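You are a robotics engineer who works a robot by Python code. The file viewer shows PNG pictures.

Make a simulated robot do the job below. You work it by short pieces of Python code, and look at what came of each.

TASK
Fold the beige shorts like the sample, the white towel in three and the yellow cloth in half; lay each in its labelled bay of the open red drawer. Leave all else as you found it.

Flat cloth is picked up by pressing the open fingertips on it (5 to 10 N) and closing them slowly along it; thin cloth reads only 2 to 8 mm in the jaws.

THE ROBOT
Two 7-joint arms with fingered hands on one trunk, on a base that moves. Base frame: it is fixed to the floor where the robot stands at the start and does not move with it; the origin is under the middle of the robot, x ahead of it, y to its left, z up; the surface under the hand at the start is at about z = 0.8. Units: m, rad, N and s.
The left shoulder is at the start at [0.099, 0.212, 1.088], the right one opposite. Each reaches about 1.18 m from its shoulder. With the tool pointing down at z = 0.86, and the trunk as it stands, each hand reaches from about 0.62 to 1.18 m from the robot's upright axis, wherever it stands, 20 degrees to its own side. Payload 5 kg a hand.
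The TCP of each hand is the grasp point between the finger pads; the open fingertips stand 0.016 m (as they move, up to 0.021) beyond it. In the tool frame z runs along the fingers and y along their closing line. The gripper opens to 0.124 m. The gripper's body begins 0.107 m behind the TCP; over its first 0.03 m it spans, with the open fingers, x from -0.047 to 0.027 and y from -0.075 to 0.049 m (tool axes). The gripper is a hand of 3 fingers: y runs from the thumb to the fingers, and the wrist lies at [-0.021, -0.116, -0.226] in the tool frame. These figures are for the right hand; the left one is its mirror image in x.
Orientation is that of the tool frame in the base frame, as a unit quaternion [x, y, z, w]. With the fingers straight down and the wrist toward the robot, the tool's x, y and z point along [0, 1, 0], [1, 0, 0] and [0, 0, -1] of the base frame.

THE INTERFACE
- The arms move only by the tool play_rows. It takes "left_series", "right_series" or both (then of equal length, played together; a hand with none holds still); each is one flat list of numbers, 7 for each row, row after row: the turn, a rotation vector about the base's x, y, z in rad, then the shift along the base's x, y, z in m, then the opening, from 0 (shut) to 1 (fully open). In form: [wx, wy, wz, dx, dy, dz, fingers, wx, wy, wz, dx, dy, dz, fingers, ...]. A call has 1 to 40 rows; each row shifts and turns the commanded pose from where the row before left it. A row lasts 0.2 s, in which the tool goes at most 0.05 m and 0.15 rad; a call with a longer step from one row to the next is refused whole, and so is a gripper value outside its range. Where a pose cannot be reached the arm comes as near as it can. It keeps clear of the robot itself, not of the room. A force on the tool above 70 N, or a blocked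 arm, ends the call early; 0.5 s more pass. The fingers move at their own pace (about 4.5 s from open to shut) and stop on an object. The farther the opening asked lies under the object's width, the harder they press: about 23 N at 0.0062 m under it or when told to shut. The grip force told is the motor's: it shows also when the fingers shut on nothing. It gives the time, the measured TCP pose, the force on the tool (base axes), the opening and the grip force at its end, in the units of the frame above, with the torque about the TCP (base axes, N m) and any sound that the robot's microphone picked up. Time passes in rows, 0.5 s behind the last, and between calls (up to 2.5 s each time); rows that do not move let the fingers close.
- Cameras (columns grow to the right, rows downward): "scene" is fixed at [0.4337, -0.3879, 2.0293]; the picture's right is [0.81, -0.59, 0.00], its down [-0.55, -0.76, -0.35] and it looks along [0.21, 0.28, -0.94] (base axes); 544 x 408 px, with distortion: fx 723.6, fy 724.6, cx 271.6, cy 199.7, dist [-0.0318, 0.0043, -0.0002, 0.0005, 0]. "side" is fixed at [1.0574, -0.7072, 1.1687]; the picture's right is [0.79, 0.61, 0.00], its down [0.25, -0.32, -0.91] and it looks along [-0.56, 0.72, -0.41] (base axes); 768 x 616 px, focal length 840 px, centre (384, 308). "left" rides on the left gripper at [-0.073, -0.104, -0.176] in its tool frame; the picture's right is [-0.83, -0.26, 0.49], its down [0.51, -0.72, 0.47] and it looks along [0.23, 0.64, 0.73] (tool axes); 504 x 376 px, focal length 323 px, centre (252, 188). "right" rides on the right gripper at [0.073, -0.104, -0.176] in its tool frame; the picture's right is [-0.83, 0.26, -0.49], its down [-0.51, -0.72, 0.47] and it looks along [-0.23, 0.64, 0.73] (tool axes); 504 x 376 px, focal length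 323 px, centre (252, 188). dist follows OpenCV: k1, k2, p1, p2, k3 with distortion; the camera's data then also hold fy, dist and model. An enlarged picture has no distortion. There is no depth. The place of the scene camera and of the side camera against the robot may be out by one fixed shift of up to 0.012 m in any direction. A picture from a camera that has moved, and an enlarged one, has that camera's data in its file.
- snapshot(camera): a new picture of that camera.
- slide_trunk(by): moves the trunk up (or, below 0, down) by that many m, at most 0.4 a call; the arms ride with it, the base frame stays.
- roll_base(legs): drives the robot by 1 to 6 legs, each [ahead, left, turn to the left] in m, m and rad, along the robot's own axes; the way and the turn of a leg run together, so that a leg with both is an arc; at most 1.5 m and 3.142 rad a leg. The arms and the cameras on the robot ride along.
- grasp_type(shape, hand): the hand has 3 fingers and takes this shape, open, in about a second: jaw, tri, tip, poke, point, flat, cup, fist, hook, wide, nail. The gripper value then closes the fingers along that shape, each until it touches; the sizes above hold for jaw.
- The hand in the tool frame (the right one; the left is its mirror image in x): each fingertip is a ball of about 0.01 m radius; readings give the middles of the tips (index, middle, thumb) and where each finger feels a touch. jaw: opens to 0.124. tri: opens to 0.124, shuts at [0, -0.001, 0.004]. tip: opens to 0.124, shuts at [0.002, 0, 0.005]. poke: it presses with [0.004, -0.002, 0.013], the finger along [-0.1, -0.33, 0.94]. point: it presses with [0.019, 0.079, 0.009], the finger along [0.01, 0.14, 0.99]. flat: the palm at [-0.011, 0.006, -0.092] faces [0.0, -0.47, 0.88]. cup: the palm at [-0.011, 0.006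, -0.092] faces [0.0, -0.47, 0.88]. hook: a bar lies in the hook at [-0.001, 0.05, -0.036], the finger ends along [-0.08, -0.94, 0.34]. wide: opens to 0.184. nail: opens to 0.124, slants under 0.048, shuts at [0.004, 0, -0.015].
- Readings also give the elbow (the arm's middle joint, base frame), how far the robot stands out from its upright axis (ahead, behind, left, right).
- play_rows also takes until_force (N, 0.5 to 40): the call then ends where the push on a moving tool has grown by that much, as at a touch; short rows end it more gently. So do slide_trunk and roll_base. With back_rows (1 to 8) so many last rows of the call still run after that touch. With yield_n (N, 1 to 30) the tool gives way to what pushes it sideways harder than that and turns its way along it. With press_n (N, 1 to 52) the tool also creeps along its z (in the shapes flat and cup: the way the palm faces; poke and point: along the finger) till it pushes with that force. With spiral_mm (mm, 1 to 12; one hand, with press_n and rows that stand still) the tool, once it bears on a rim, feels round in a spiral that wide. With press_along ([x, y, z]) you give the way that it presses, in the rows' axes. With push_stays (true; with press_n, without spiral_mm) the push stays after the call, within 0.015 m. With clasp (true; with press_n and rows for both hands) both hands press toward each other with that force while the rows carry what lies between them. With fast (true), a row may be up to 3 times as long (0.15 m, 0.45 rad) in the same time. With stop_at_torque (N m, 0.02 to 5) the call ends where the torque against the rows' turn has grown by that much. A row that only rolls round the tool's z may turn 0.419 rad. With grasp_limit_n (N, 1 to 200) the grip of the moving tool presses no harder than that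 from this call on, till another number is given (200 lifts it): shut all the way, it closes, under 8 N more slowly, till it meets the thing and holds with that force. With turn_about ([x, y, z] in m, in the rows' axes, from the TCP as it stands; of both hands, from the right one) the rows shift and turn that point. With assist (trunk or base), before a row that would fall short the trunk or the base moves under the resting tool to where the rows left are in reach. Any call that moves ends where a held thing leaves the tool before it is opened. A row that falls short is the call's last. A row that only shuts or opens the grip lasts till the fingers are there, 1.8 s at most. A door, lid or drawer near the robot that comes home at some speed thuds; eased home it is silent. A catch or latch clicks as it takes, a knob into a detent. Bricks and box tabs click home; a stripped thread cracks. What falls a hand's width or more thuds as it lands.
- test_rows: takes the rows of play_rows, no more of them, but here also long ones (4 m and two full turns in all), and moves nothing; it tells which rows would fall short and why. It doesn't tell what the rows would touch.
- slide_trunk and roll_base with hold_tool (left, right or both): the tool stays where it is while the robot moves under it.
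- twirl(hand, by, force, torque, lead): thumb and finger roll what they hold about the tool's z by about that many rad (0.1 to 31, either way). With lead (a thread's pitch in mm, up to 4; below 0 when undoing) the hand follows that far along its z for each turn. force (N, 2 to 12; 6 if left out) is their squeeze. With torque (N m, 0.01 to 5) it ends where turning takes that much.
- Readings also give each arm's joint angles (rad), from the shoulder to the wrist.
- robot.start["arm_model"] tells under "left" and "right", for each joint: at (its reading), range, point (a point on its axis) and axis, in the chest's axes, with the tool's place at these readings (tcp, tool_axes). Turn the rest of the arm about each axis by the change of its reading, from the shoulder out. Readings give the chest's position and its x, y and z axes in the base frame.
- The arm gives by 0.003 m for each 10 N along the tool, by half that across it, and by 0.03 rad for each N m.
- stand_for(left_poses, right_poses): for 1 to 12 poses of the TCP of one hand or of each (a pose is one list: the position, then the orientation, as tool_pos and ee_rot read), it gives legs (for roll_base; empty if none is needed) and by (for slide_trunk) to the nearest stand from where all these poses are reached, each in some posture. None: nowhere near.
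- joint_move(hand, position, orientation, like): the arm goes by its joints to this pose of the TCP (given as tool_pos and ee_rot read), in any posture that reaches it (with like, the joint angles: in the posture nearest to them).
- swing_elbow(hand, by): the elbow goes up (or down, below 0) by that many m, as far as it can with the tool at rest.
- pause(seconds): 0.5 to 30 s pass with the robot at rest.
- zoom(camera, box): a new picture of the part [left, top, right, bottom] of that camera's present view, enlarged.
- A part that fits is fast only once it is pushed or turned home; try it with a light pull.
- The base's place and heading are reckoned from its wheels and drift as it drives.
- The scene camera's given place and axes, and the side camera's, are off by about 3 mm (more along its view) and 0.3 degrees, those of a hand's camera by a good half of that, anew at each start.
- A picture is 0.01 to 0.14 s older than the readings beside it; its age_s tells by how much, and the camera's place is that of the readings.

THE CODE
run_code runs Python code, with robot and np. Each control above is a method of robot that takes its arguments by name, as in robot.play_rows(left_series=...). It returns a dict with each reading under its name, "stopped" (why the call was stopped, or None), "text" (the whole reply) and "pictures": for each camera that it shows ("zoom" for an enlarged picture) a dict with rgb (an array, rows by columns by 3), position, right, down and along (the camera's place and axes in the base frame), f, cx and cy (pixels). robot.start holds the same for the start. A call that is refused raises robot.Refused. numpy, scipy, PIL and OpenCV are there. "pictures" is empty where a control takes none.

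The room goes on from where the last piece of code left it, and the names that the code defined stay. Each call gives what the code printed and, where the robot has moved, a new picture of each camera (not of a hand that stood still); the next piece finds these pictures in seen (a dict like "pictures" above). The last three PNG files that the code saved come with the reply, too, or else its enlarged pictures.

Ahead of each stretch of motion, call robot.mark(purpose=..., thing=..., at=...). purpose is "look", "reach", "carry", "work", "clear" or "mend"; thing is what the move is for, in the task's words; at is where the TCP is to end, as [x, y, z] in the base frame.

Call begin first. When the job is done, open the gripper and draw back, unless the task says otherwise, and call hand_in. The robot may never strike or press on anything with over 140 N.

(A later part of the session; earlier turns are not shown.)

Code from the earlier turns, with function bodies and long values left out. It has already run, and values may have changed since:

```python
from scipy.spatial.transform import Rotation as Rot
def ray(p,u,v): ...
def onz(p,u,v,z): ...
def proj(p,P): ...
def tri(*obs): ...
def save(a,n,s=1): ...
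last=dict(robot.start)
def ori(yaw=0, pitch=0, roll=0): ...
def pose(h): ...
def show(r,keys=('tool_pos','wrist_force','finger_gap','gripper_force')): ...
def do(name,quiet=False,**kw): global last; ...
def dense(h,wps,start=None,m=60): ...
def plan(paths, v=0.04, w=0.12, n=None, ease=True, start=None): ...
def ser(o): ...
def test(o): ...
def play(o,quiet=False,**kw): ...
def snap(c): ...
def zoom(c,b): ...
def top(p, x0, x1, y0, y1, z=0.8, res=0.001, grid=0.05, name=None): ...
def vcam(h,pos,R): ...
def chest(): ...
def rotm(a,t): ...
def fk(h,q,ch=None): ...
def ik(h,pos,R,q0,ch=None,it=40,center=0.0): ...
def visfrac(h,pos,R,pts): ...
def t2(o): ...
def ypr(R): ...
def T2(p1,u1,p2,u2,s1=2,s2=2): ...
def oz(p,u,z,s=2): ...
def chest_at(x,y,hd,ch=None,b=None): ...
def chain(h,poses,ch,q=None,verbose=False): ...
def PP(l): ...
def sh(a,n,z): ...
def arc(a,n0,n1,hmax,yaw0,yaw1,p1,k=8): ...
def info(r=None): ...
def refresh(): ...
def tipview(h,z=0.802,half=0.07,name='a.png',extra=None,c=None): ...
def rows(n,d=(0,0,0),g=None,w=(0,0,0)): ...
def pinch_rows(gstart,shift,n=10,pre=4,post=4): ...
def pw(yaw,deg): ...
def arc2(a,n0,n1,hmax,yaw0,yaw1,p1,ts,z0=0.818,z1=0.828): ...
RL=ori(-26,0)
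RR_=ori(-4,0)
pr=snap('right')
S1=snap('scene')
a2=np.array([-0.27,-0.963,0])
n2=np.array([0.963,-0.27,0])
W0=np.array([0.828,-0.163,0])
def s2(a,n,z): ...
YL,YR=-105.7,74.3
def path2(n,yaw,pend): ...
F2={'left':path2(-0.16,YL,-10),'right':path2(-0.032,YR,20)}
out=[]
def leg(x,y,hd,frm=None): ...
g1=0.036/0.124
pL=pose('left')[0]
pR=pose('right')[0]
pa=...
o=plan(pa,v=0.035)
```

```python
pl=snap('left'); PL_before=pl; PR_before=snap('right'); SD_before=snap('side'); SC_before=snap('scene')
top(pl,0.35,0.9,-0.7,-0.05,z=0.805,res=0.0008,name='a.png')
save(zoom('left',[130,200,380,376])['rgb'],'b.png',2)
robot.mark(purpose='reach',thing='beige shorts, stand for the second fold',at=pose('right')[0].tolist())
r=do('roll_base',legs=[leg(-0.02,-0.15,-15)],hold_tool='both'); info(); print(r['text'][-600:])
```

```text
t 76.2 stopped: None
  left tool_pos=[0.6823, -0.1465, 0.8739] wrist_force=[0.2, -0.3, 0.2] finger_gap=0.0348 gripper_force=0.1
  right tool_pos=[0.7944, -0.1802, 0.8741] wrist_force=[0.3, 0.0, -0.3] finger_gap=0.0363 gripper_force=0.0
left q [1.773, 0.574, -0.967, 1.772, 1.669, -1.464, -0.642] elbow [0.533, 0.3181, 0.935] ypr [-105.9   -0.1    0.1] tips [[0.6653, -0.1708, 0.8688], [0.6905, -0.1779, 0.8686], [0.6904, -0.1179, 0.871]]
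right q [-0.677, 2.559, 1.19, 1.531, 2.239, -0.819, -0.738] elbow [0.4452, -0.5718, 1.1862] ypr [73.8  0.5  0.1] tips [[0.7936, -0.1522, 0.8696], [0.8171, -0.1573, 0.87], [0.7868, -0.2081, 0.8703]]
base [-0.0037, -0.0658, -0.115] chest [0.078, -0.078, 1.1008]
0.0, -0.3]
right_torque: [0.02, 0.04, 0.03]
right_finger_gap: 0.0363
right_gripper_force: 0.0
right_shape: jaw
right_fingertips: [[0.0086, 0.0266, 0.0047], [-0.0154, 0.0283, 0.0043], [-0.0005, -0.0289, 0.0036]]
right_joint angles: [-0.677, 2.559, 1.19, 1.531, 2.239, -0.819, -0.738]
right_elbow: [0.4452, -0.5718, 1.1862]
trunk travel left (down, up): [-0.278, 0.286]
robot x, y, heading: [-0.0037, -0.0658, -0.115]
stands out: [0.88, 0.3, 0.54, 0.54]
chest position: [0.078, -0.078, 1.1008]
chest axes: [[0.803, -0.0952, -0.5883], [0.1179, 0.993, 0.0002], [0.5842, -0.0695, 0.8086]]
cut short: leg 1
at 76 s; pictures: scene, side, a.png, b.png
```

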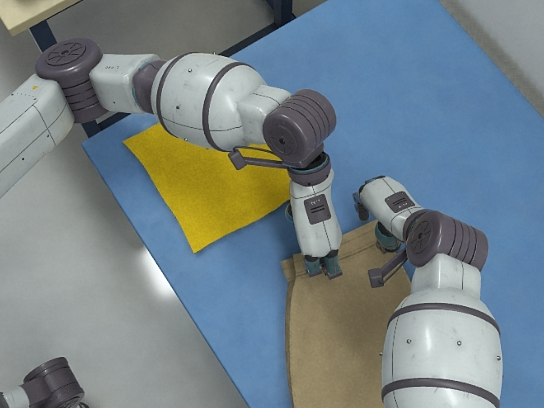

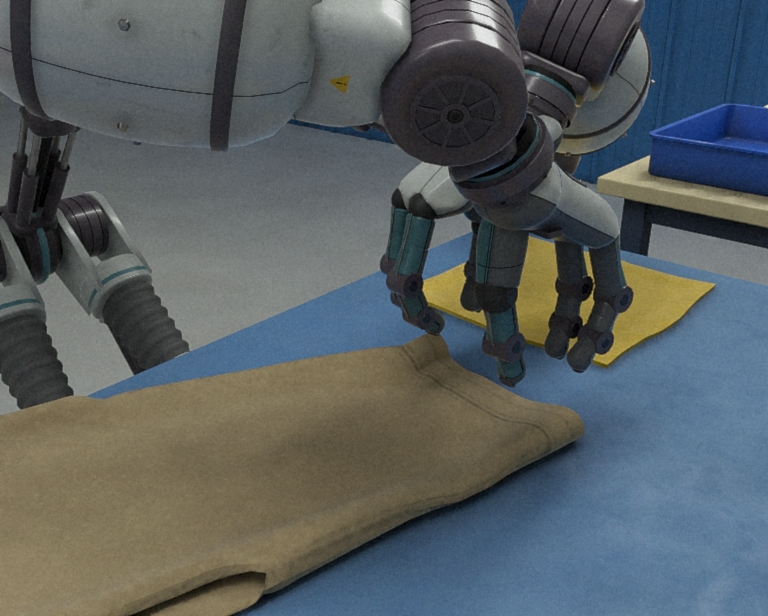

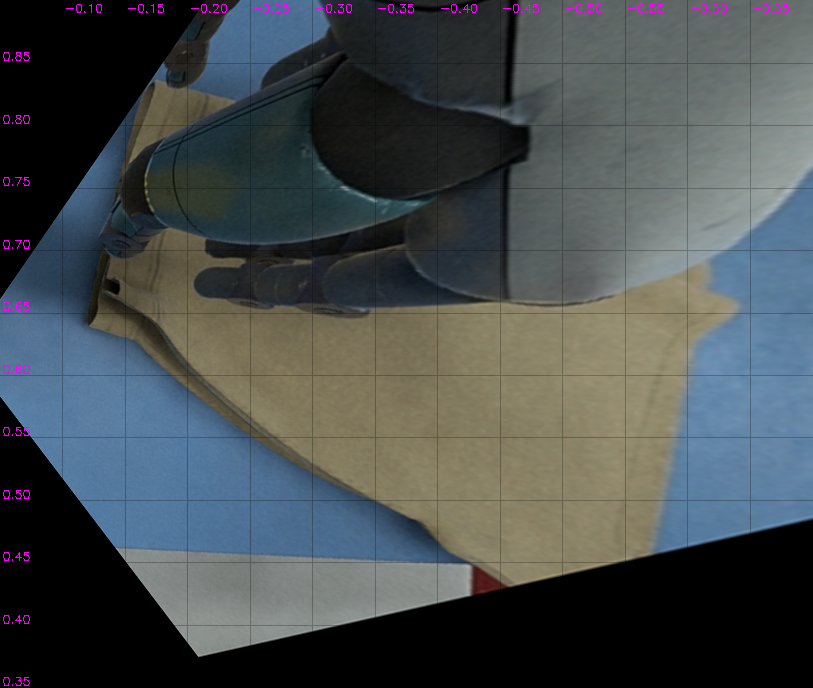

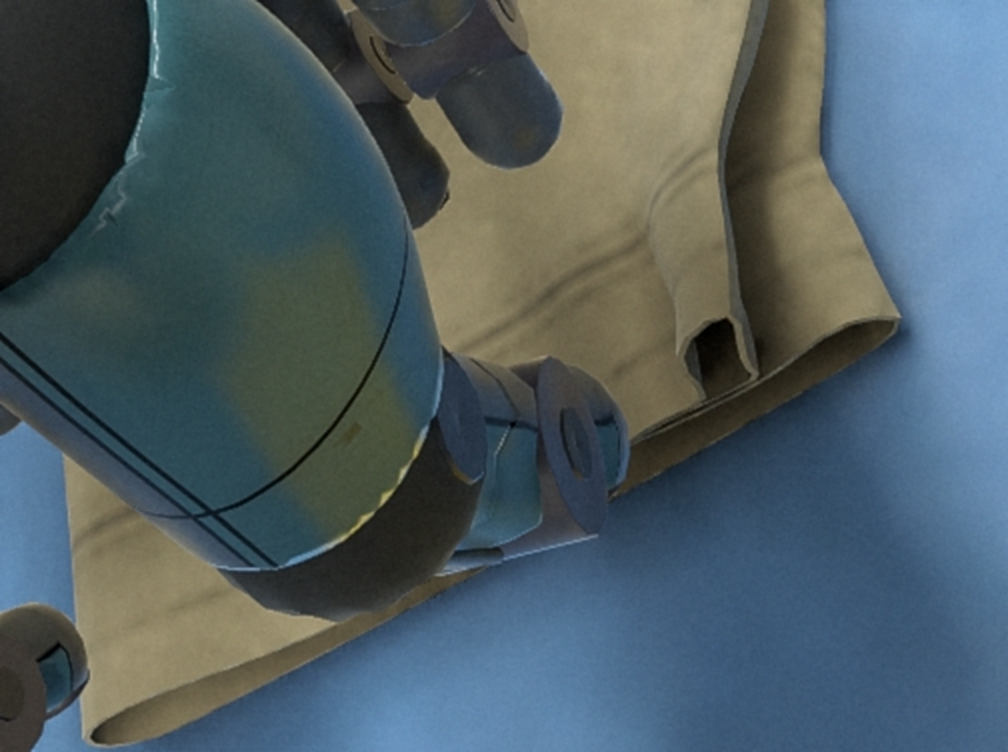

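```python
def path2(n,yaw,pend):
    w=[(s2(0.03,n,0.82),ori(yaw))]
    for t in np.linspace(0,1,9)[1:]:
        th=np.pi*t; w.append((s2(0.246-0.206*np.cos(th),n,0.822+0.012*t+0.17*np.sin(th)),ori(yaw,pend*t)))
    w.append((s2(0.52,n,0.835),ori(yaw,0)))
    return w
F2={'left':path2(-0.145,YL,-10),'right':path2(-0.028,YR,15)}
print(t2(plan(F2,v=0.03,w=0.12)))
save(np.hstack([tipview('left',z=0.806,name=None)[:700,:700],tipview('right',z=0.812,name=None)[:700,:700]]),'a.png')
```

```text
every row is in reach
at 76 s; pictures: scene, side, a.png
```

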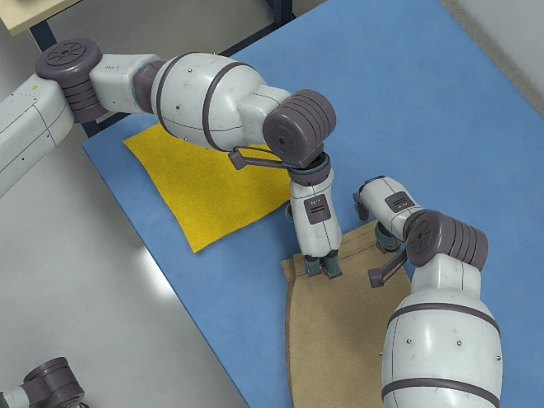

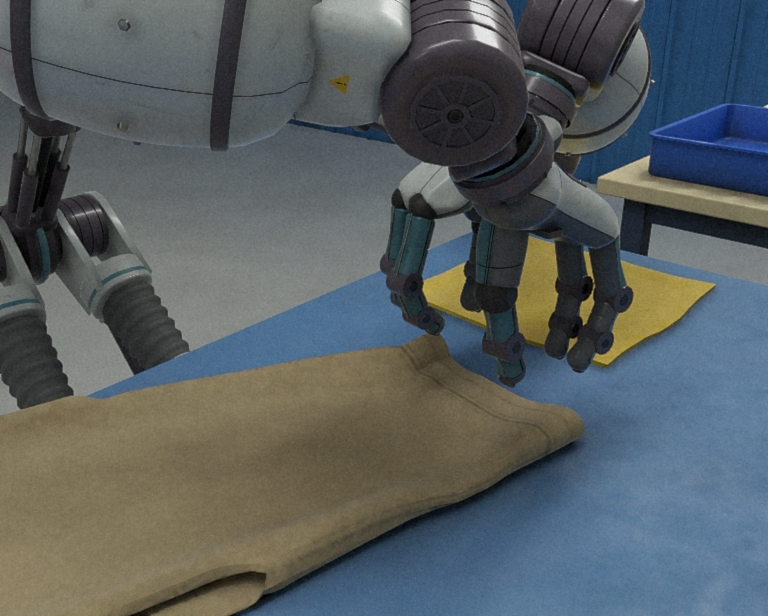

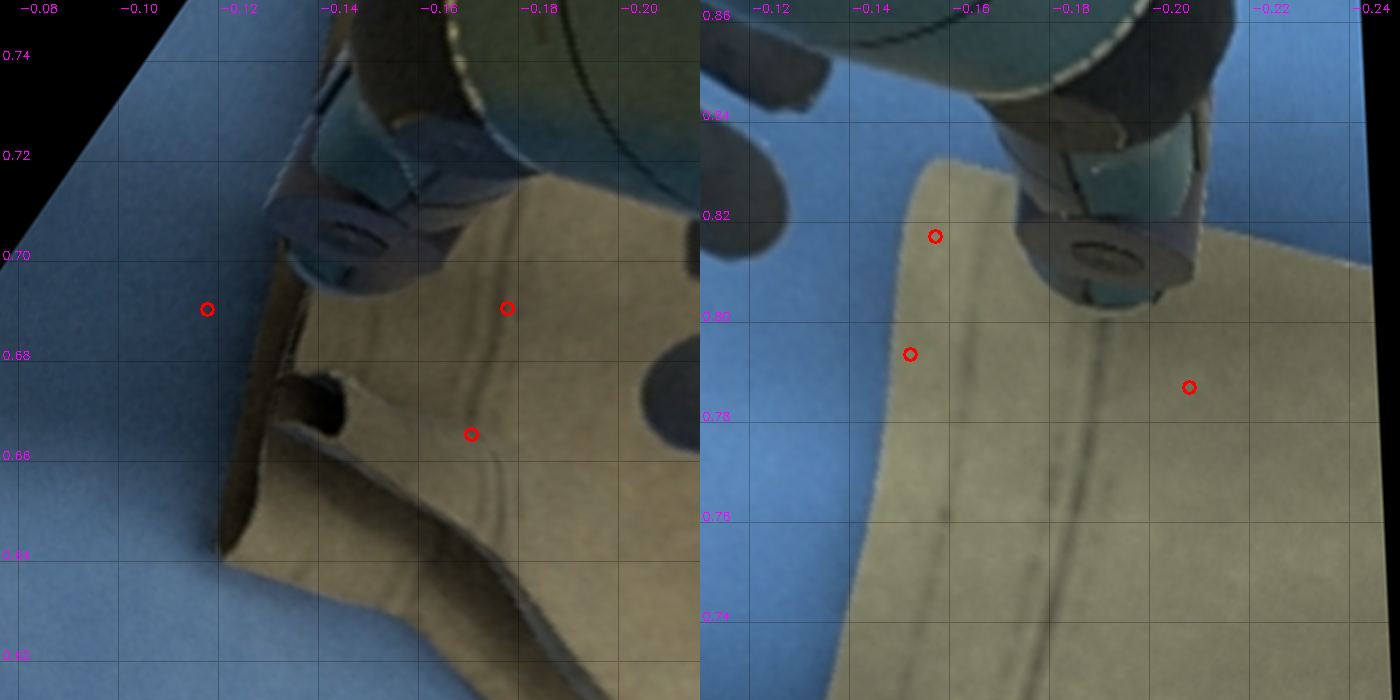

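```python
def notes(r): print([l for l in r['text'].split('\n') if any(w in l for w in ('touch','reach','short','sound','heard','left the','slip'))])
pL=pose('left')[0]; pR=pose('right')[0]
GL=pL+a2*0.021+n2*0.008; GR=pR+a2*0.008; GL[2]=GR[2]=0.829
o=plan({'left':[(GL,ori(YL),g1)],'right':[(GR,ori(YR),g1)]},v=0.018); print(t2(o))
robot.mark(purpose='reach',thing='beige shorts, waistband',at=GR.tolist())
r=play(o)
robot.mark(purpose='work',thing='pinch the waistband of the beige shorts',at=(GR+a2*0.016-[0,0,0.01]).tolist())
o={h:np.vstack([rows(2,(0,0,-0.006),g1),pinch_rows(g1,a2*0.016,n=9,pre=6,post=3)]) for h in ('left','right')}
r=play(o,press_n=8); info(); notes(r)
save(zoom('left',[190,160,380,340])['rgb'],'a.png',1.5); save(zoom('right',[124,160,314,340])['rgb'],'b.png',1.5)
```

```text
every row is in reach
t 77.6 stopped: None
  left tool_pos=[0.6842, -0.1685, 0.8289] wrist_force=[0.8, -0.4, 0.1] finger_gap=0.0348 gripper_force=0.2
  right tool_pos=[0.7915, -0.1882, 0.8289] wrist_force=[0.0, 0.0, -0.1] finger_gap=0.0363 gripper_force=0.0
t 81.9 stopped: None
  left tool_pos=[0.6796, -0.1836, 0.8171] wrist_force=[2.3, 1.3, 8.3] finger_gap=0.011 gripper_force=22.8
  right tool_pos=[0.7871, -0.2015, 0.8173] wrist_force=[-0.3, 2.5, 7.7] finger_gap=0.0112 gripper_force=23.0
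left q [1.712, 0.515, -1.007, 1.74, 1.58, -1.405, -0.658] elbow [0.5309, 0.2922, 0.9041] ypr [-105.9   -0.1    0.5] tips [[0.6689, -0.1905, 0.814], [0.691, -0.2015, 0.8135], [0.6828, -0.1736, 0.8165]]
right q [-0.744, 2.525, 1.169, 1.541, 2.211, -0.773, -0.794] elbow [0.4409, -0.5848, 1.156] ypr [74.3  0.2 -0.1] tips [[0.7819, -0.1861, 0.8126], [0.804, -0.1948, 0.8141], [0.7835, -0.2064, 0.8175]]
base [-0.0038, -0.0658, -0.115] chest [0.0764, -0.0773, 1.1011]
[]
at 82 s; pictures: scene, right, left, side, a.png, b.png
```

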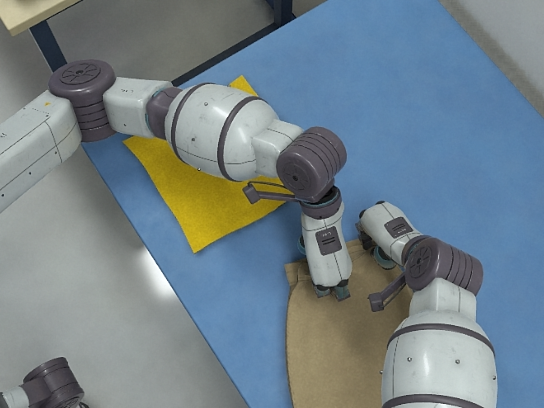

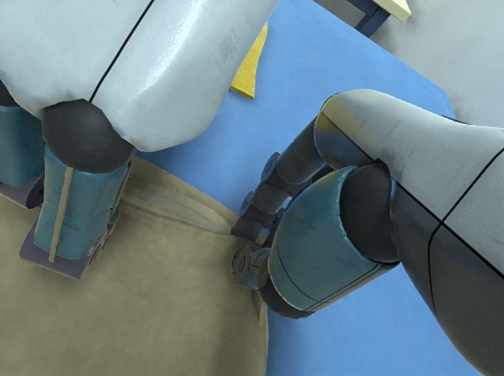

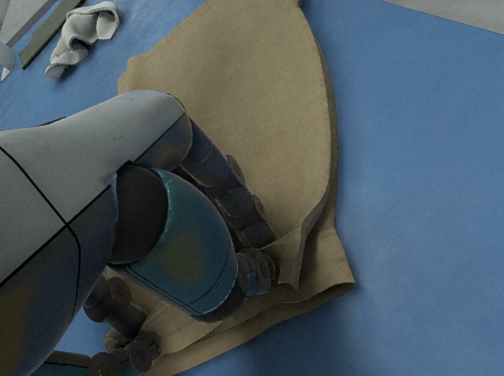

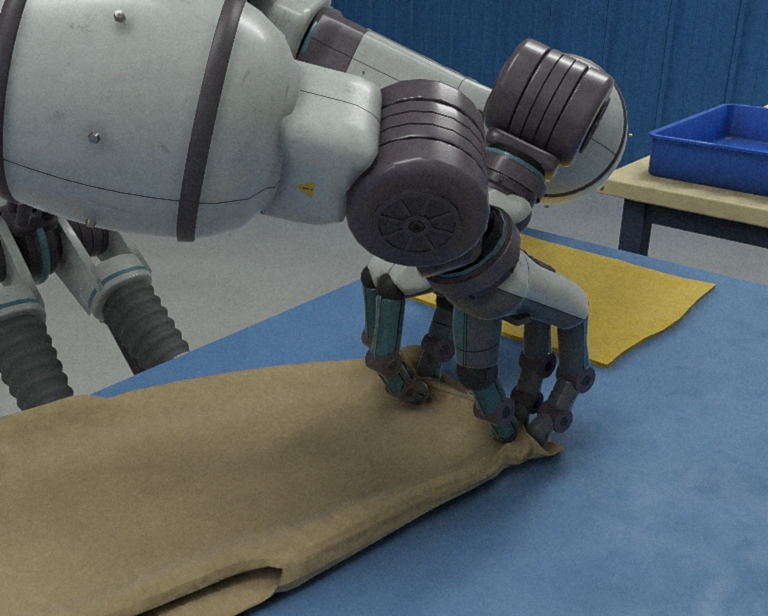

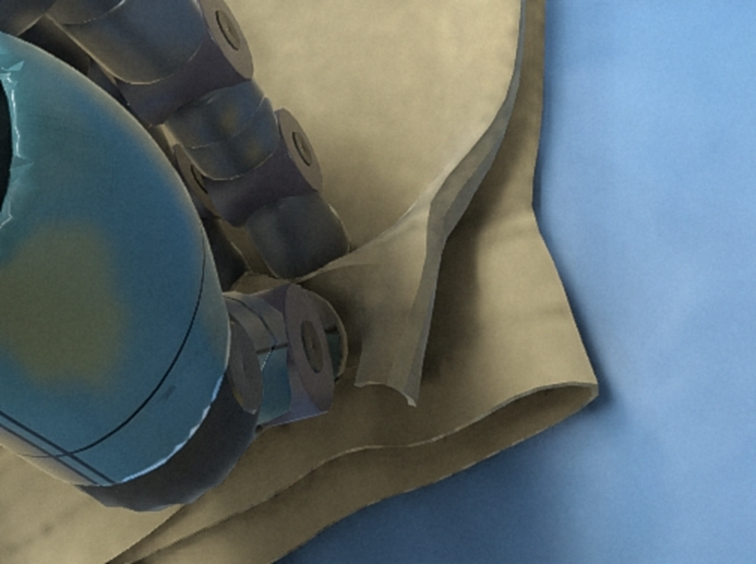

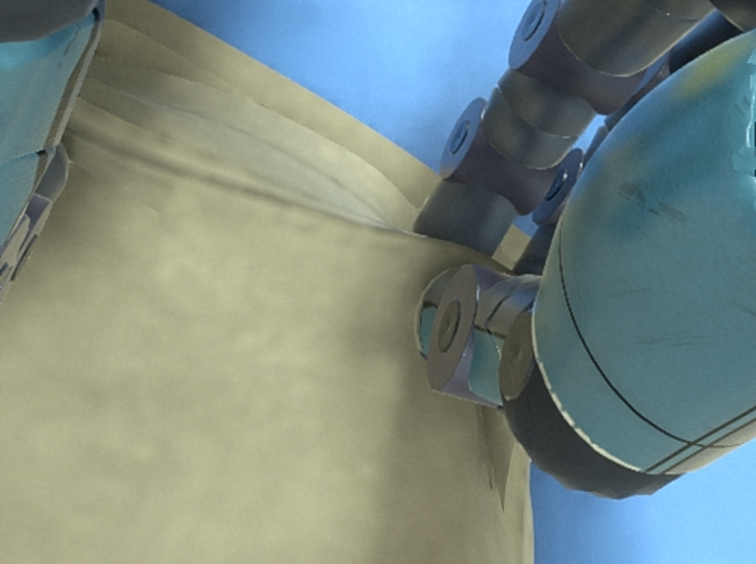

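```python
robot.mark(purpose='work',thing='fold the beige shorts waistband onto hems',at=(pose('right')[0]+[0,0,0.04]).tolist())
r=play({h:rows(4,np.array([0,0,0.043])+a2*0.005,0.0) for h in ('left','right')}); info(); notes(r)
save(zoom('left',[100,180,400,376])['rgb'],'a.png',2); save(zoom('side',[330,300,620,500])['rgb'],'b.png',1.3)
```

```text
t 83.2 stopped: None
  left tool_pos=[0.6785, -0.1887, 0.8556] wrist_force=[3.2, -0.3, 0.0] finger_gap=0.008 gripper_force=22.9
  right tool_pos=[0.7854, -0.2074, 0.8555] wrist_force=[-2.7, 0.7, -0.5] finger_gap=0.0053 gripper_force=22.6
left q [1.758, 0.497, -0.986, 1.744, 1.606, -1.447, -0.616] elbow [0.5412, 0.284, 0.921] ypr [-105.9   -0.1    0.2] tips [[0.667, -0.1958, 0.8515], [0.6892, -0.2062, 0.8499], [0.6808, -0.1807, 0.8537]]
right q [-0.695, 2.512, 1.183, 1.553, 2.227, -0.822, -0.777] elbow [0.433, -0.5899, 1.1751] ypr [74.4 -0.   0. ] tips [[0.7809, -0.194, 0.8504], [0.8032, -0.2028, 0.8524], [0.7827, -0.2133, 0.8543]]
base [-0.0038, -0.0658, -0.115] chest [0.0774, -0.0779, 1.1009]
[]
at 83 s; pictures: scene, right, left, side, a.png, b.png
```

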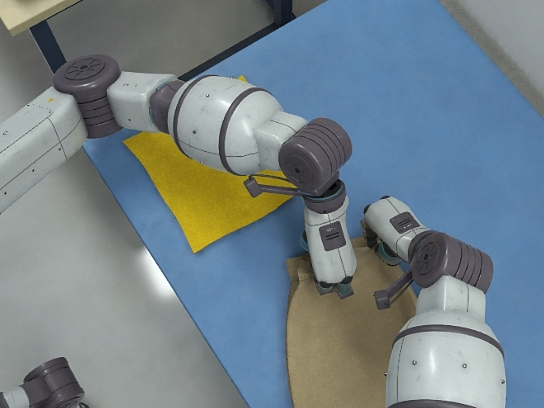

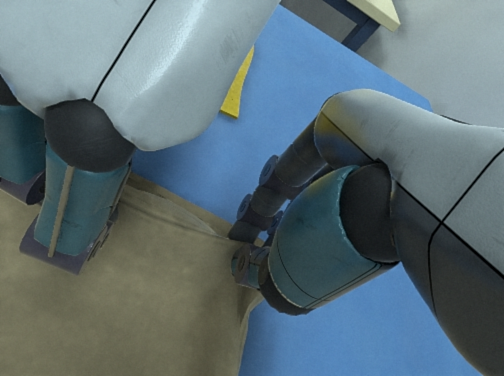

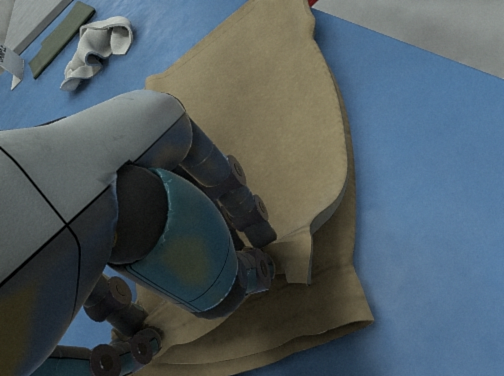

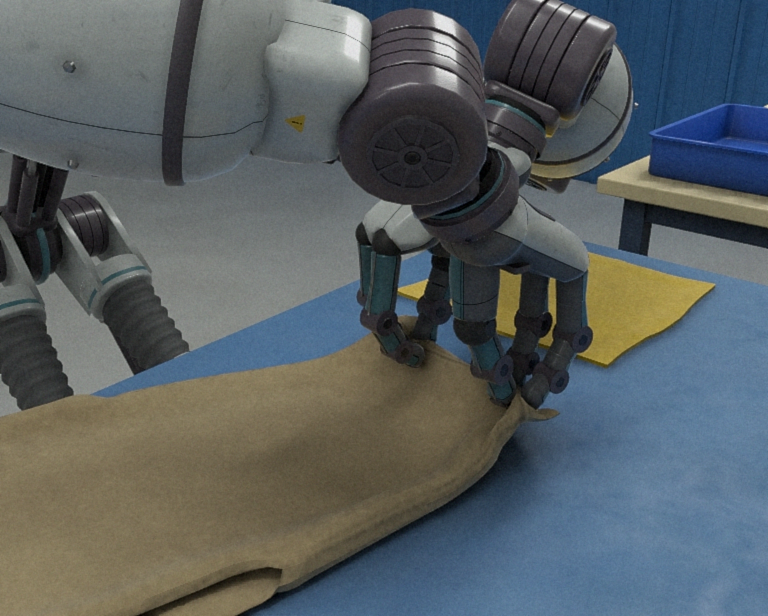

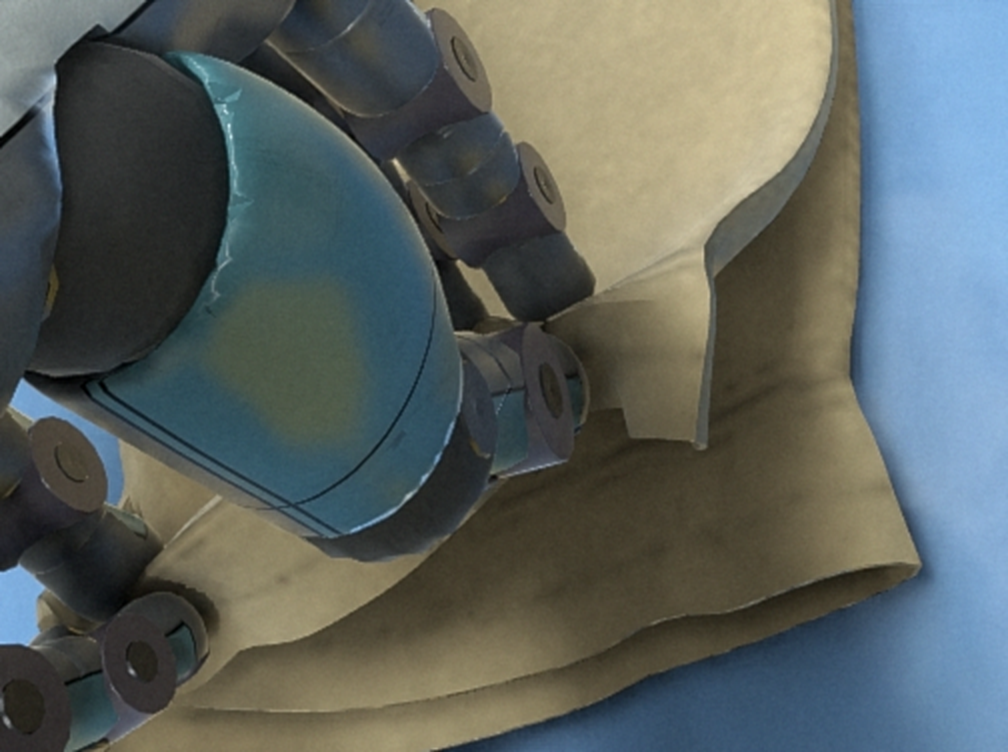

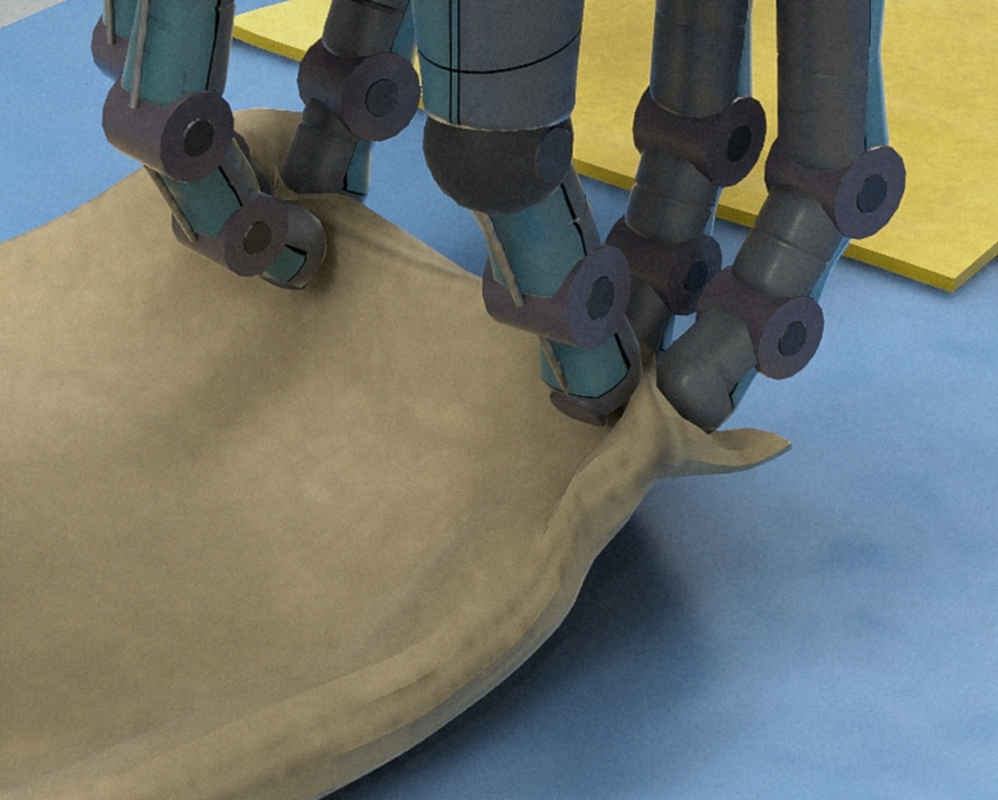

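```python
g2=0.056/0.124
pL=pose('left')[0]
T1=pL+[0,0,-0.027]+n2*0.006-a2*0.008
robot.mark(purpose='mend',thing='waistband of the beige shorts, take both layers',at=T1.tolist())
o={'left':np.vstack([rows(3,T1-pL,0.0),rows(8,-a2*0.027+[0,0,0.006],np.linspace(0,g2,9)[1:]),rows(2,(0,0,0.016),g2)])}
r=play(o); info(); notes(r)
save(zoom('left',[100,180,400,376])['rgb'],'a.png',2); tipview('left',z=0.803,name='b.png')
```

```text
t 86.4 stopped: None
  left tool_pos=[0.6933, -0.1561, 0.8505] wrist_force=[0.3, -0.4, -0.1] finger_gap=0.0545 gripper_force=0.0
  right tool_pos=[0.786, -0.2078, 0.855] wrist_force=[0.0, 0.0, -0.7] finger_gap=0.0025 gripper_force=23.4
left q [1.749, 0.546, -0.972, 1.73, 1.635, -1.456, -0.674] elbow [0.533, 0.3059, 0.9219] ypr [-105.9   -0.1    0.2] tips [[0.6755, -0.19, 0.8452], [0.6988, -0.1959, 0.8457], [0.7043, -0.1183, 0.8476]]
right q [-0.695, 2.512, 1.183, 1.552, 2.227, -0.824, -0.777] elbow [0.433, -0.5899, 1.1751] ypr [74.4 -0.1 -0. ] tips [[0.7817, -0.1952, 0.8503], [0.8033, -0.2046, 0.8521], [0.7839, -0.2143, 0.8531]]
base [-0.0038, -0.0658, -0.115] chest [0.0776, -0.078, 1.1002]
[]
at 86 s; pictures: scene, left, side, a.png, b.png
```

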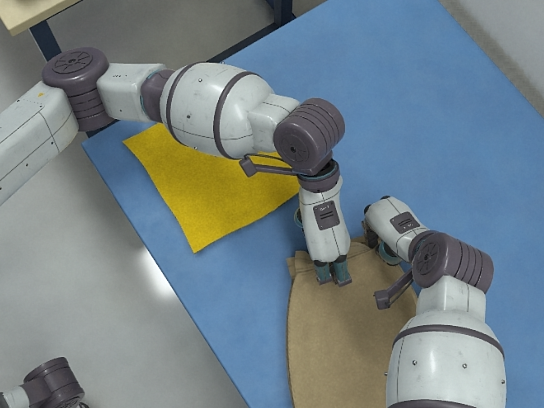

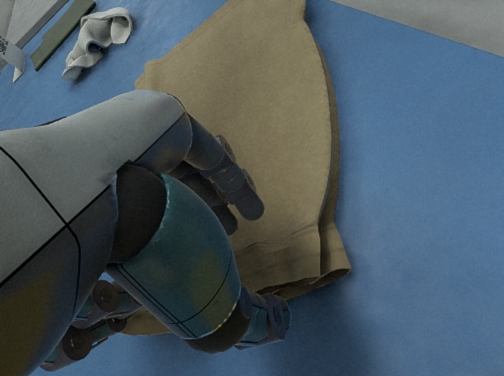

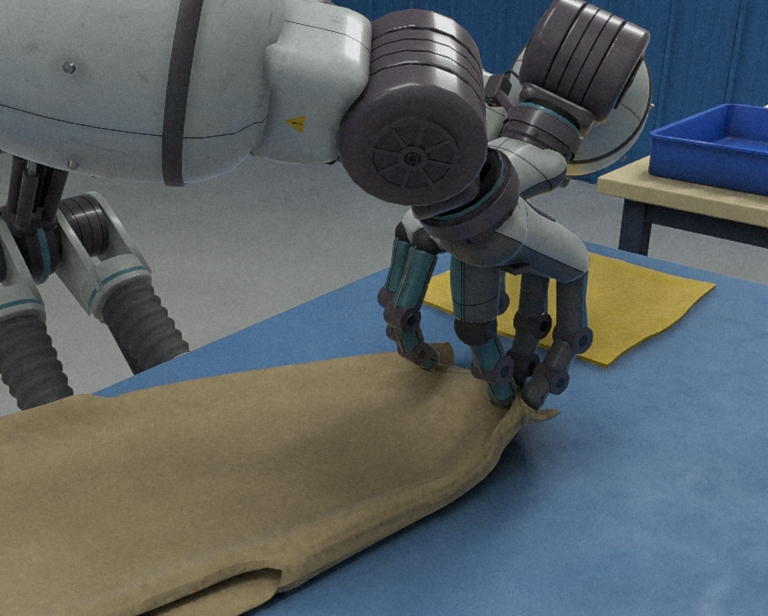

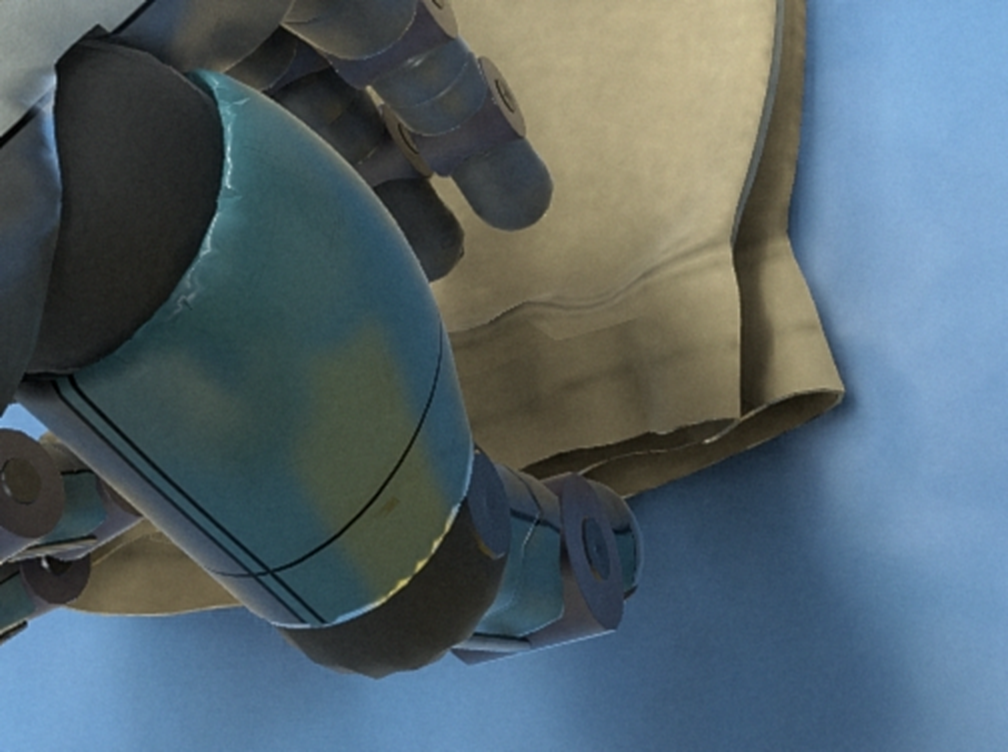

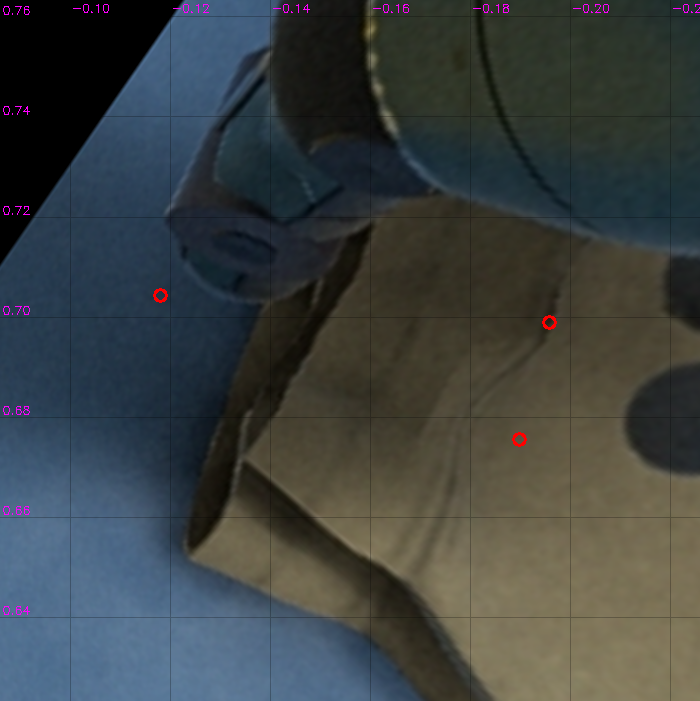

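```python
g3=0.049/0.124
pL=pose('left')[0]
G=pL+a2*0.011-n2*0.006; G[2]=0.828
robot.mark(purpose='mend',thing='waistband of the beige shorts, take both layers',at=G.tolist())
r=play({'left':rows(3,G-pL,g3)},quiet=True)
r=play({'left':np.vstack([rows(2,(0,0,-0.007),g3),pinch_rows(g3,a2*0.019,n=11,pre=6,post=3)])},press_n=9); info(); notes(r)
save(zoom('left',[100,180,400,376])['rgb'],'a.png',2)
r=play({'left':rows(4,np.array([0,0,0.043])+a2*0.004,0.0)}); notes(r)
save(zoom('left',[100,180,400,376])['rgb'],'b.png',2)
```

```text
t 92.0 stopped: None
  left tool_pos=[0.6797, -0.1831, 0.8175] wrist_force=[2.1, 1.5, 10.0] finger_gap=0.0082 gripper_force=23.2
  right tool_pos=[0.7857, -0.2076, 0.8552] wrist_force=[-0.1, 0.3, -0.9] finger_gap=0.0025 gripper_force=22.5
left q [1.707, 0.511, -0.997, 1.74, 1.576, -1.415, -0.656] elbow [0.5299, 0.291, 0.9009] ypr [-105.9   -0.     0.2] tips [[0.6689, -0.1918, 0.8135], [0.6934, -0.1965, 0.8149], [0.682, -0.1732, 0.8146]]
right q [-0.695, 2.512, 1.183, 1.552, 2.227, -0.822, -0.777] elbow [0.433, -0.5899, 1.1751] ypr [74.4 -0.1 -0. ] tips [[0.7814, -0.195, 0.8505], [0.803, -0.2044, 0.8523], [0.7836, -0.2141, 0.8533]]
base [-0.0037, -0.0658, -0.115] chest [0.0773, -0.0778, 1.1003]
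[]
t 93.2 stopped: None
  left tool_pos=[0.6783, -0.1881, 0.8561] wrist_force=[0.5, -0.6, -0.3] finger_gap=0.0053 gripper_force=23.0
  right tool_pos=[0.786, -0.2079, 0.8552] wrist_force=[0.0, 0.2, -0.4] finger_gap=0.0025 gripper_force=23.2
[]
at 93 s; pictures: scene, left, side, a.png, b.png
```

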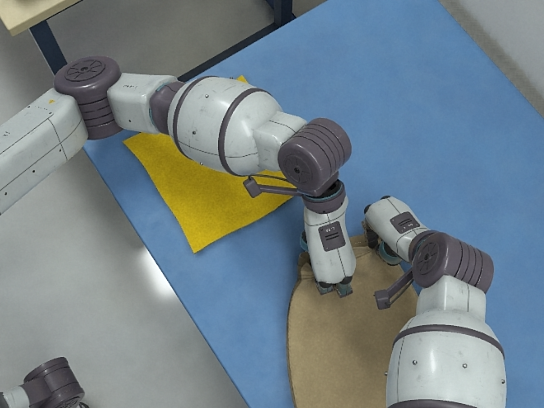

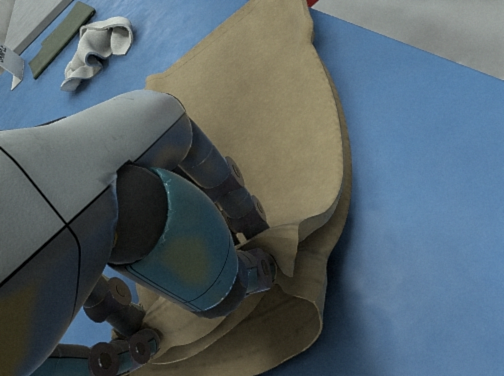

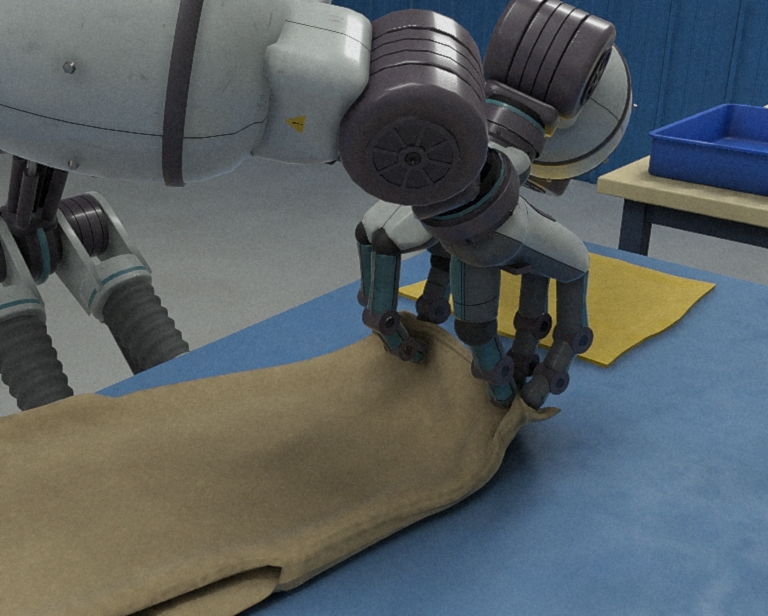

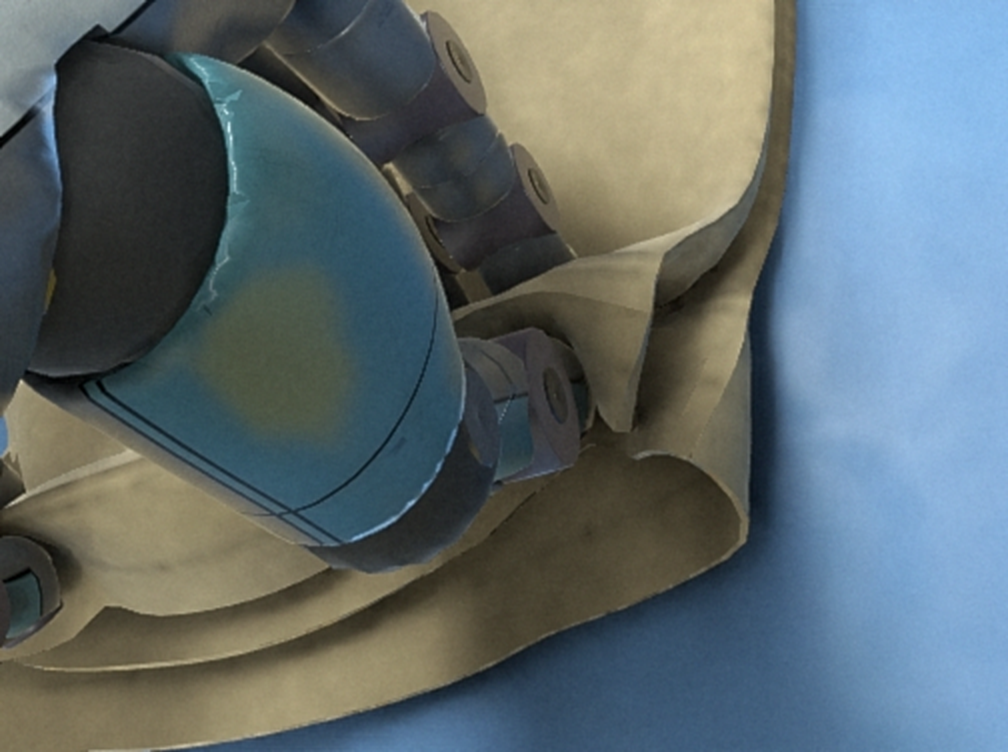

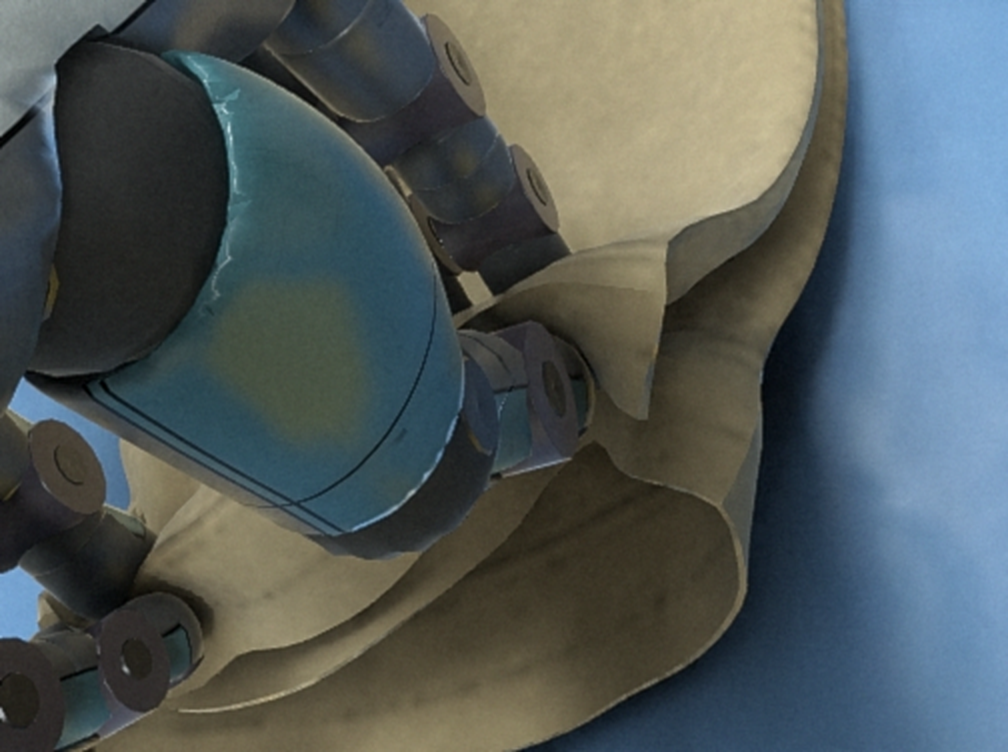

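```python
def an(p_): d=np.array(p_)-W0; return float(d@a2),float(d@n2)
nL=an(pose('left')[0])[1]; nR=an(pose('right')[0])[1]; print(an(pose('left')[0]),an(pose('right')[0]))
def arc3(n,yaw,pend,ts):
    return [(s2(0.25-0.195*np.cos(np.pi*t),n,0.822+0.014*t+0.172*np.sin(np.pi*t)),ori(yaw,pend*t),0) for t in ts]
ts=np.linspace(0.16,0.88,9)
pa={'left':arc3(nL+0.002,YL,-12,ts),'right':arc3(nR,YR,15,ts)}
o=plan(pa,v=0.022); print(len(o['left']),t2(o))
robot.mark(purpose='work',thing='fold the beige shorts waistband onto hems',at=pa['right'][-1][0].tolist())
r=play(o); info(); notes(r)
S1=snap('scene'); top(S1,0.4,1.0,-0.65,0.0,res=0.0008,name='b.png')
```

```text
(0.06459029999999998, -0.13738409999999993) (0.05457869999999997, -0.028322999999999928)
24 every row is in reach
t 98.5 stopped: None
  left tool_pos=[0.5806, -0.5416, 0.8979] wrist_force=[0.3, -0.5, -0.5] finger_gap=0.0036 gripper_force=22.6
  right tool_pos=[0.6847, -0.5714, 0.8972] wrist_force=[0.3, 0.2, -0.4] finger_gap=0.0025 gripper_force=22.7
left q [2.231, -0.168, -1.487, 1.244, 1.717, -1.215, -0.33] elbow [0.568, -0.0389, 1.1038] ypr [-105.5  -10.5    0.1] tips [[0.5692, -0.5481, 0.8909], [0.5922, -0.5537, 0.8929], [0.5814, -0.5307, 0.8975]]
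right q [-0.719, 1.941, 1.276, 1.44, 2.512, -1.23, -1.382] elbow [0.219, -0.7449, 1.1221] ypr [74.4 12.8 -0.3] tips [[0.6807, -0.558, 0.895], [0.7021, -0.5678, 0.8962], [0.6828, -0.5773, 0.8938]]
base [-0.0038, -0.0658, -0.115] chest [0.0781, -0.0778, 1.0992]
[]
at 99 s; pictures: scene, right, left, side, b.png
```

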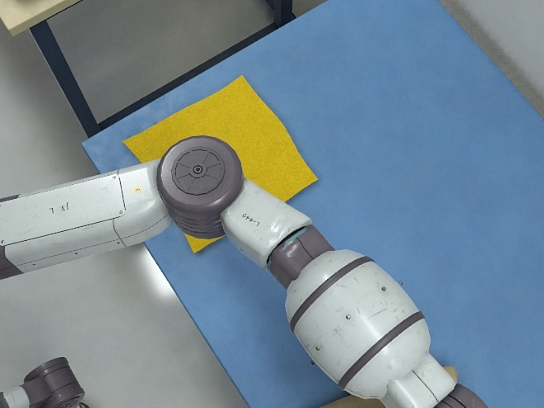

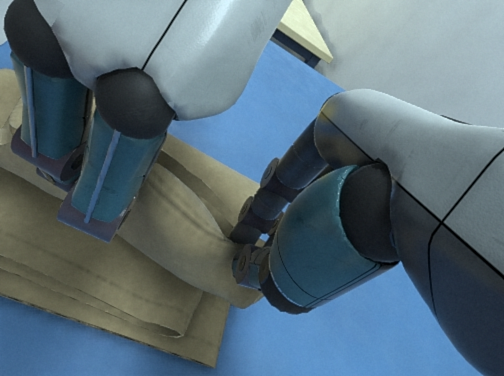

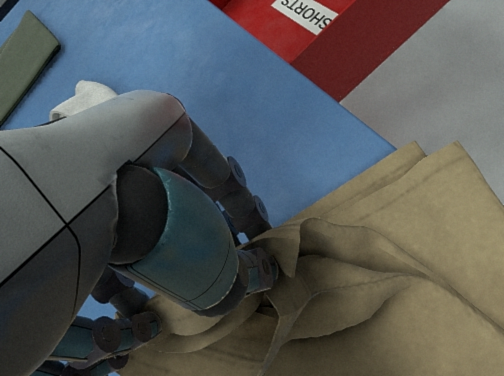

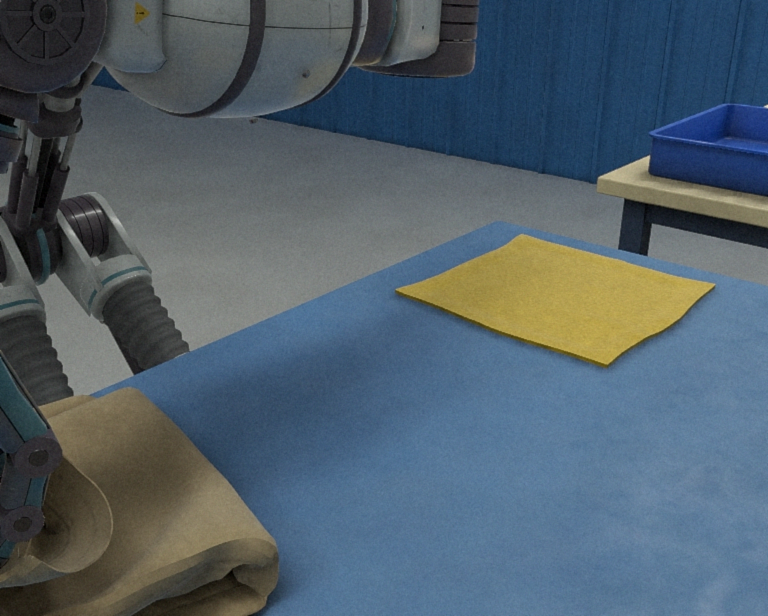

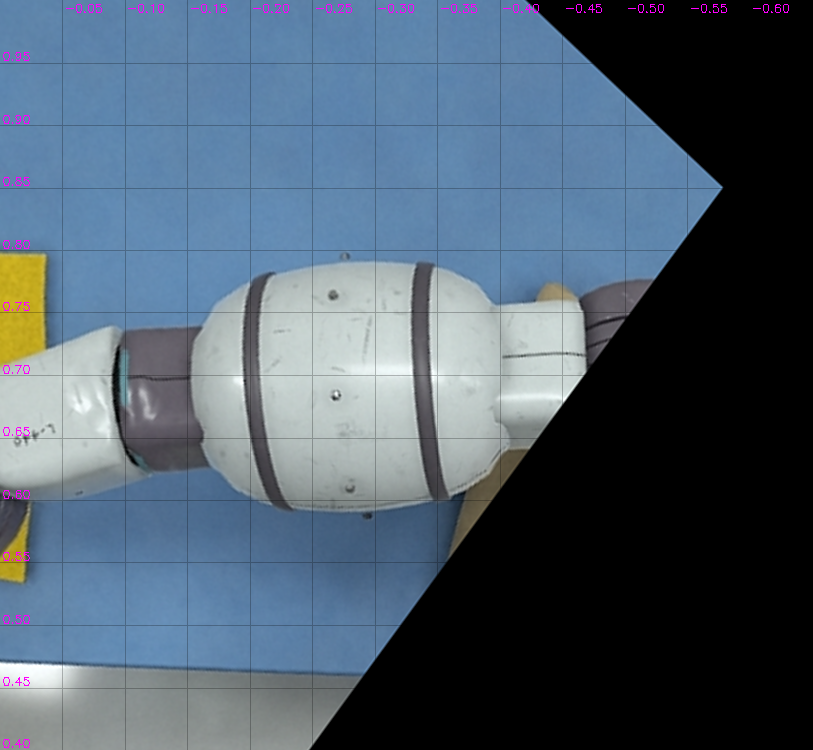

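```python
pr=snap('right'); pl=snap('left'); sd=snap('side')
top(pr,0.4,0.85,-0.7,-0.3,z=0.805,res=0.0006,name='a.png')
top(pl,0.35,0.8,-0.7,-0.3,z=0.805,res=0.0006,name='b.png')
save(zoom('left',[200,130,504,376])['rgb'],'c.png',2)
for uv in [(277,560),(135,388)]: print(onz(sd,*uv,0.82),an(onz(sd,*uv,0.82)))
for uv in [(215,367),(182,337),(0,295),(0,270)]: print('R',an(onz(pr,*uv,0.805)))
for uv in [(414,141),(457,141),(310,205)]: print('L',an(onz(pl,*uv,0.803)))
```

```text
[ 0.7577 -0.4286  0.82  ] (0.2748123803070859, 0.003988467739746759)
[ 0.5145 -0.3503  0.82  ] (0.26500121064137283, -0.25129181084007984)
R (0.46357555707218184, 0.004303659554408514)
R (0.45324653319898867, -0.028206435653472788)
R (0.47645662703648217, -0.14910965940362228)
R (0.46274111994162676, -0.15942811494536713)
L (0.48565753297736886, -0.2810826600241278)
L (0.46642481257793433, -0.306915857326088)
L (0.48135329759741735, -0.1736613932793018)
at 99 s; pictures: a.png, b.png, c.png
```

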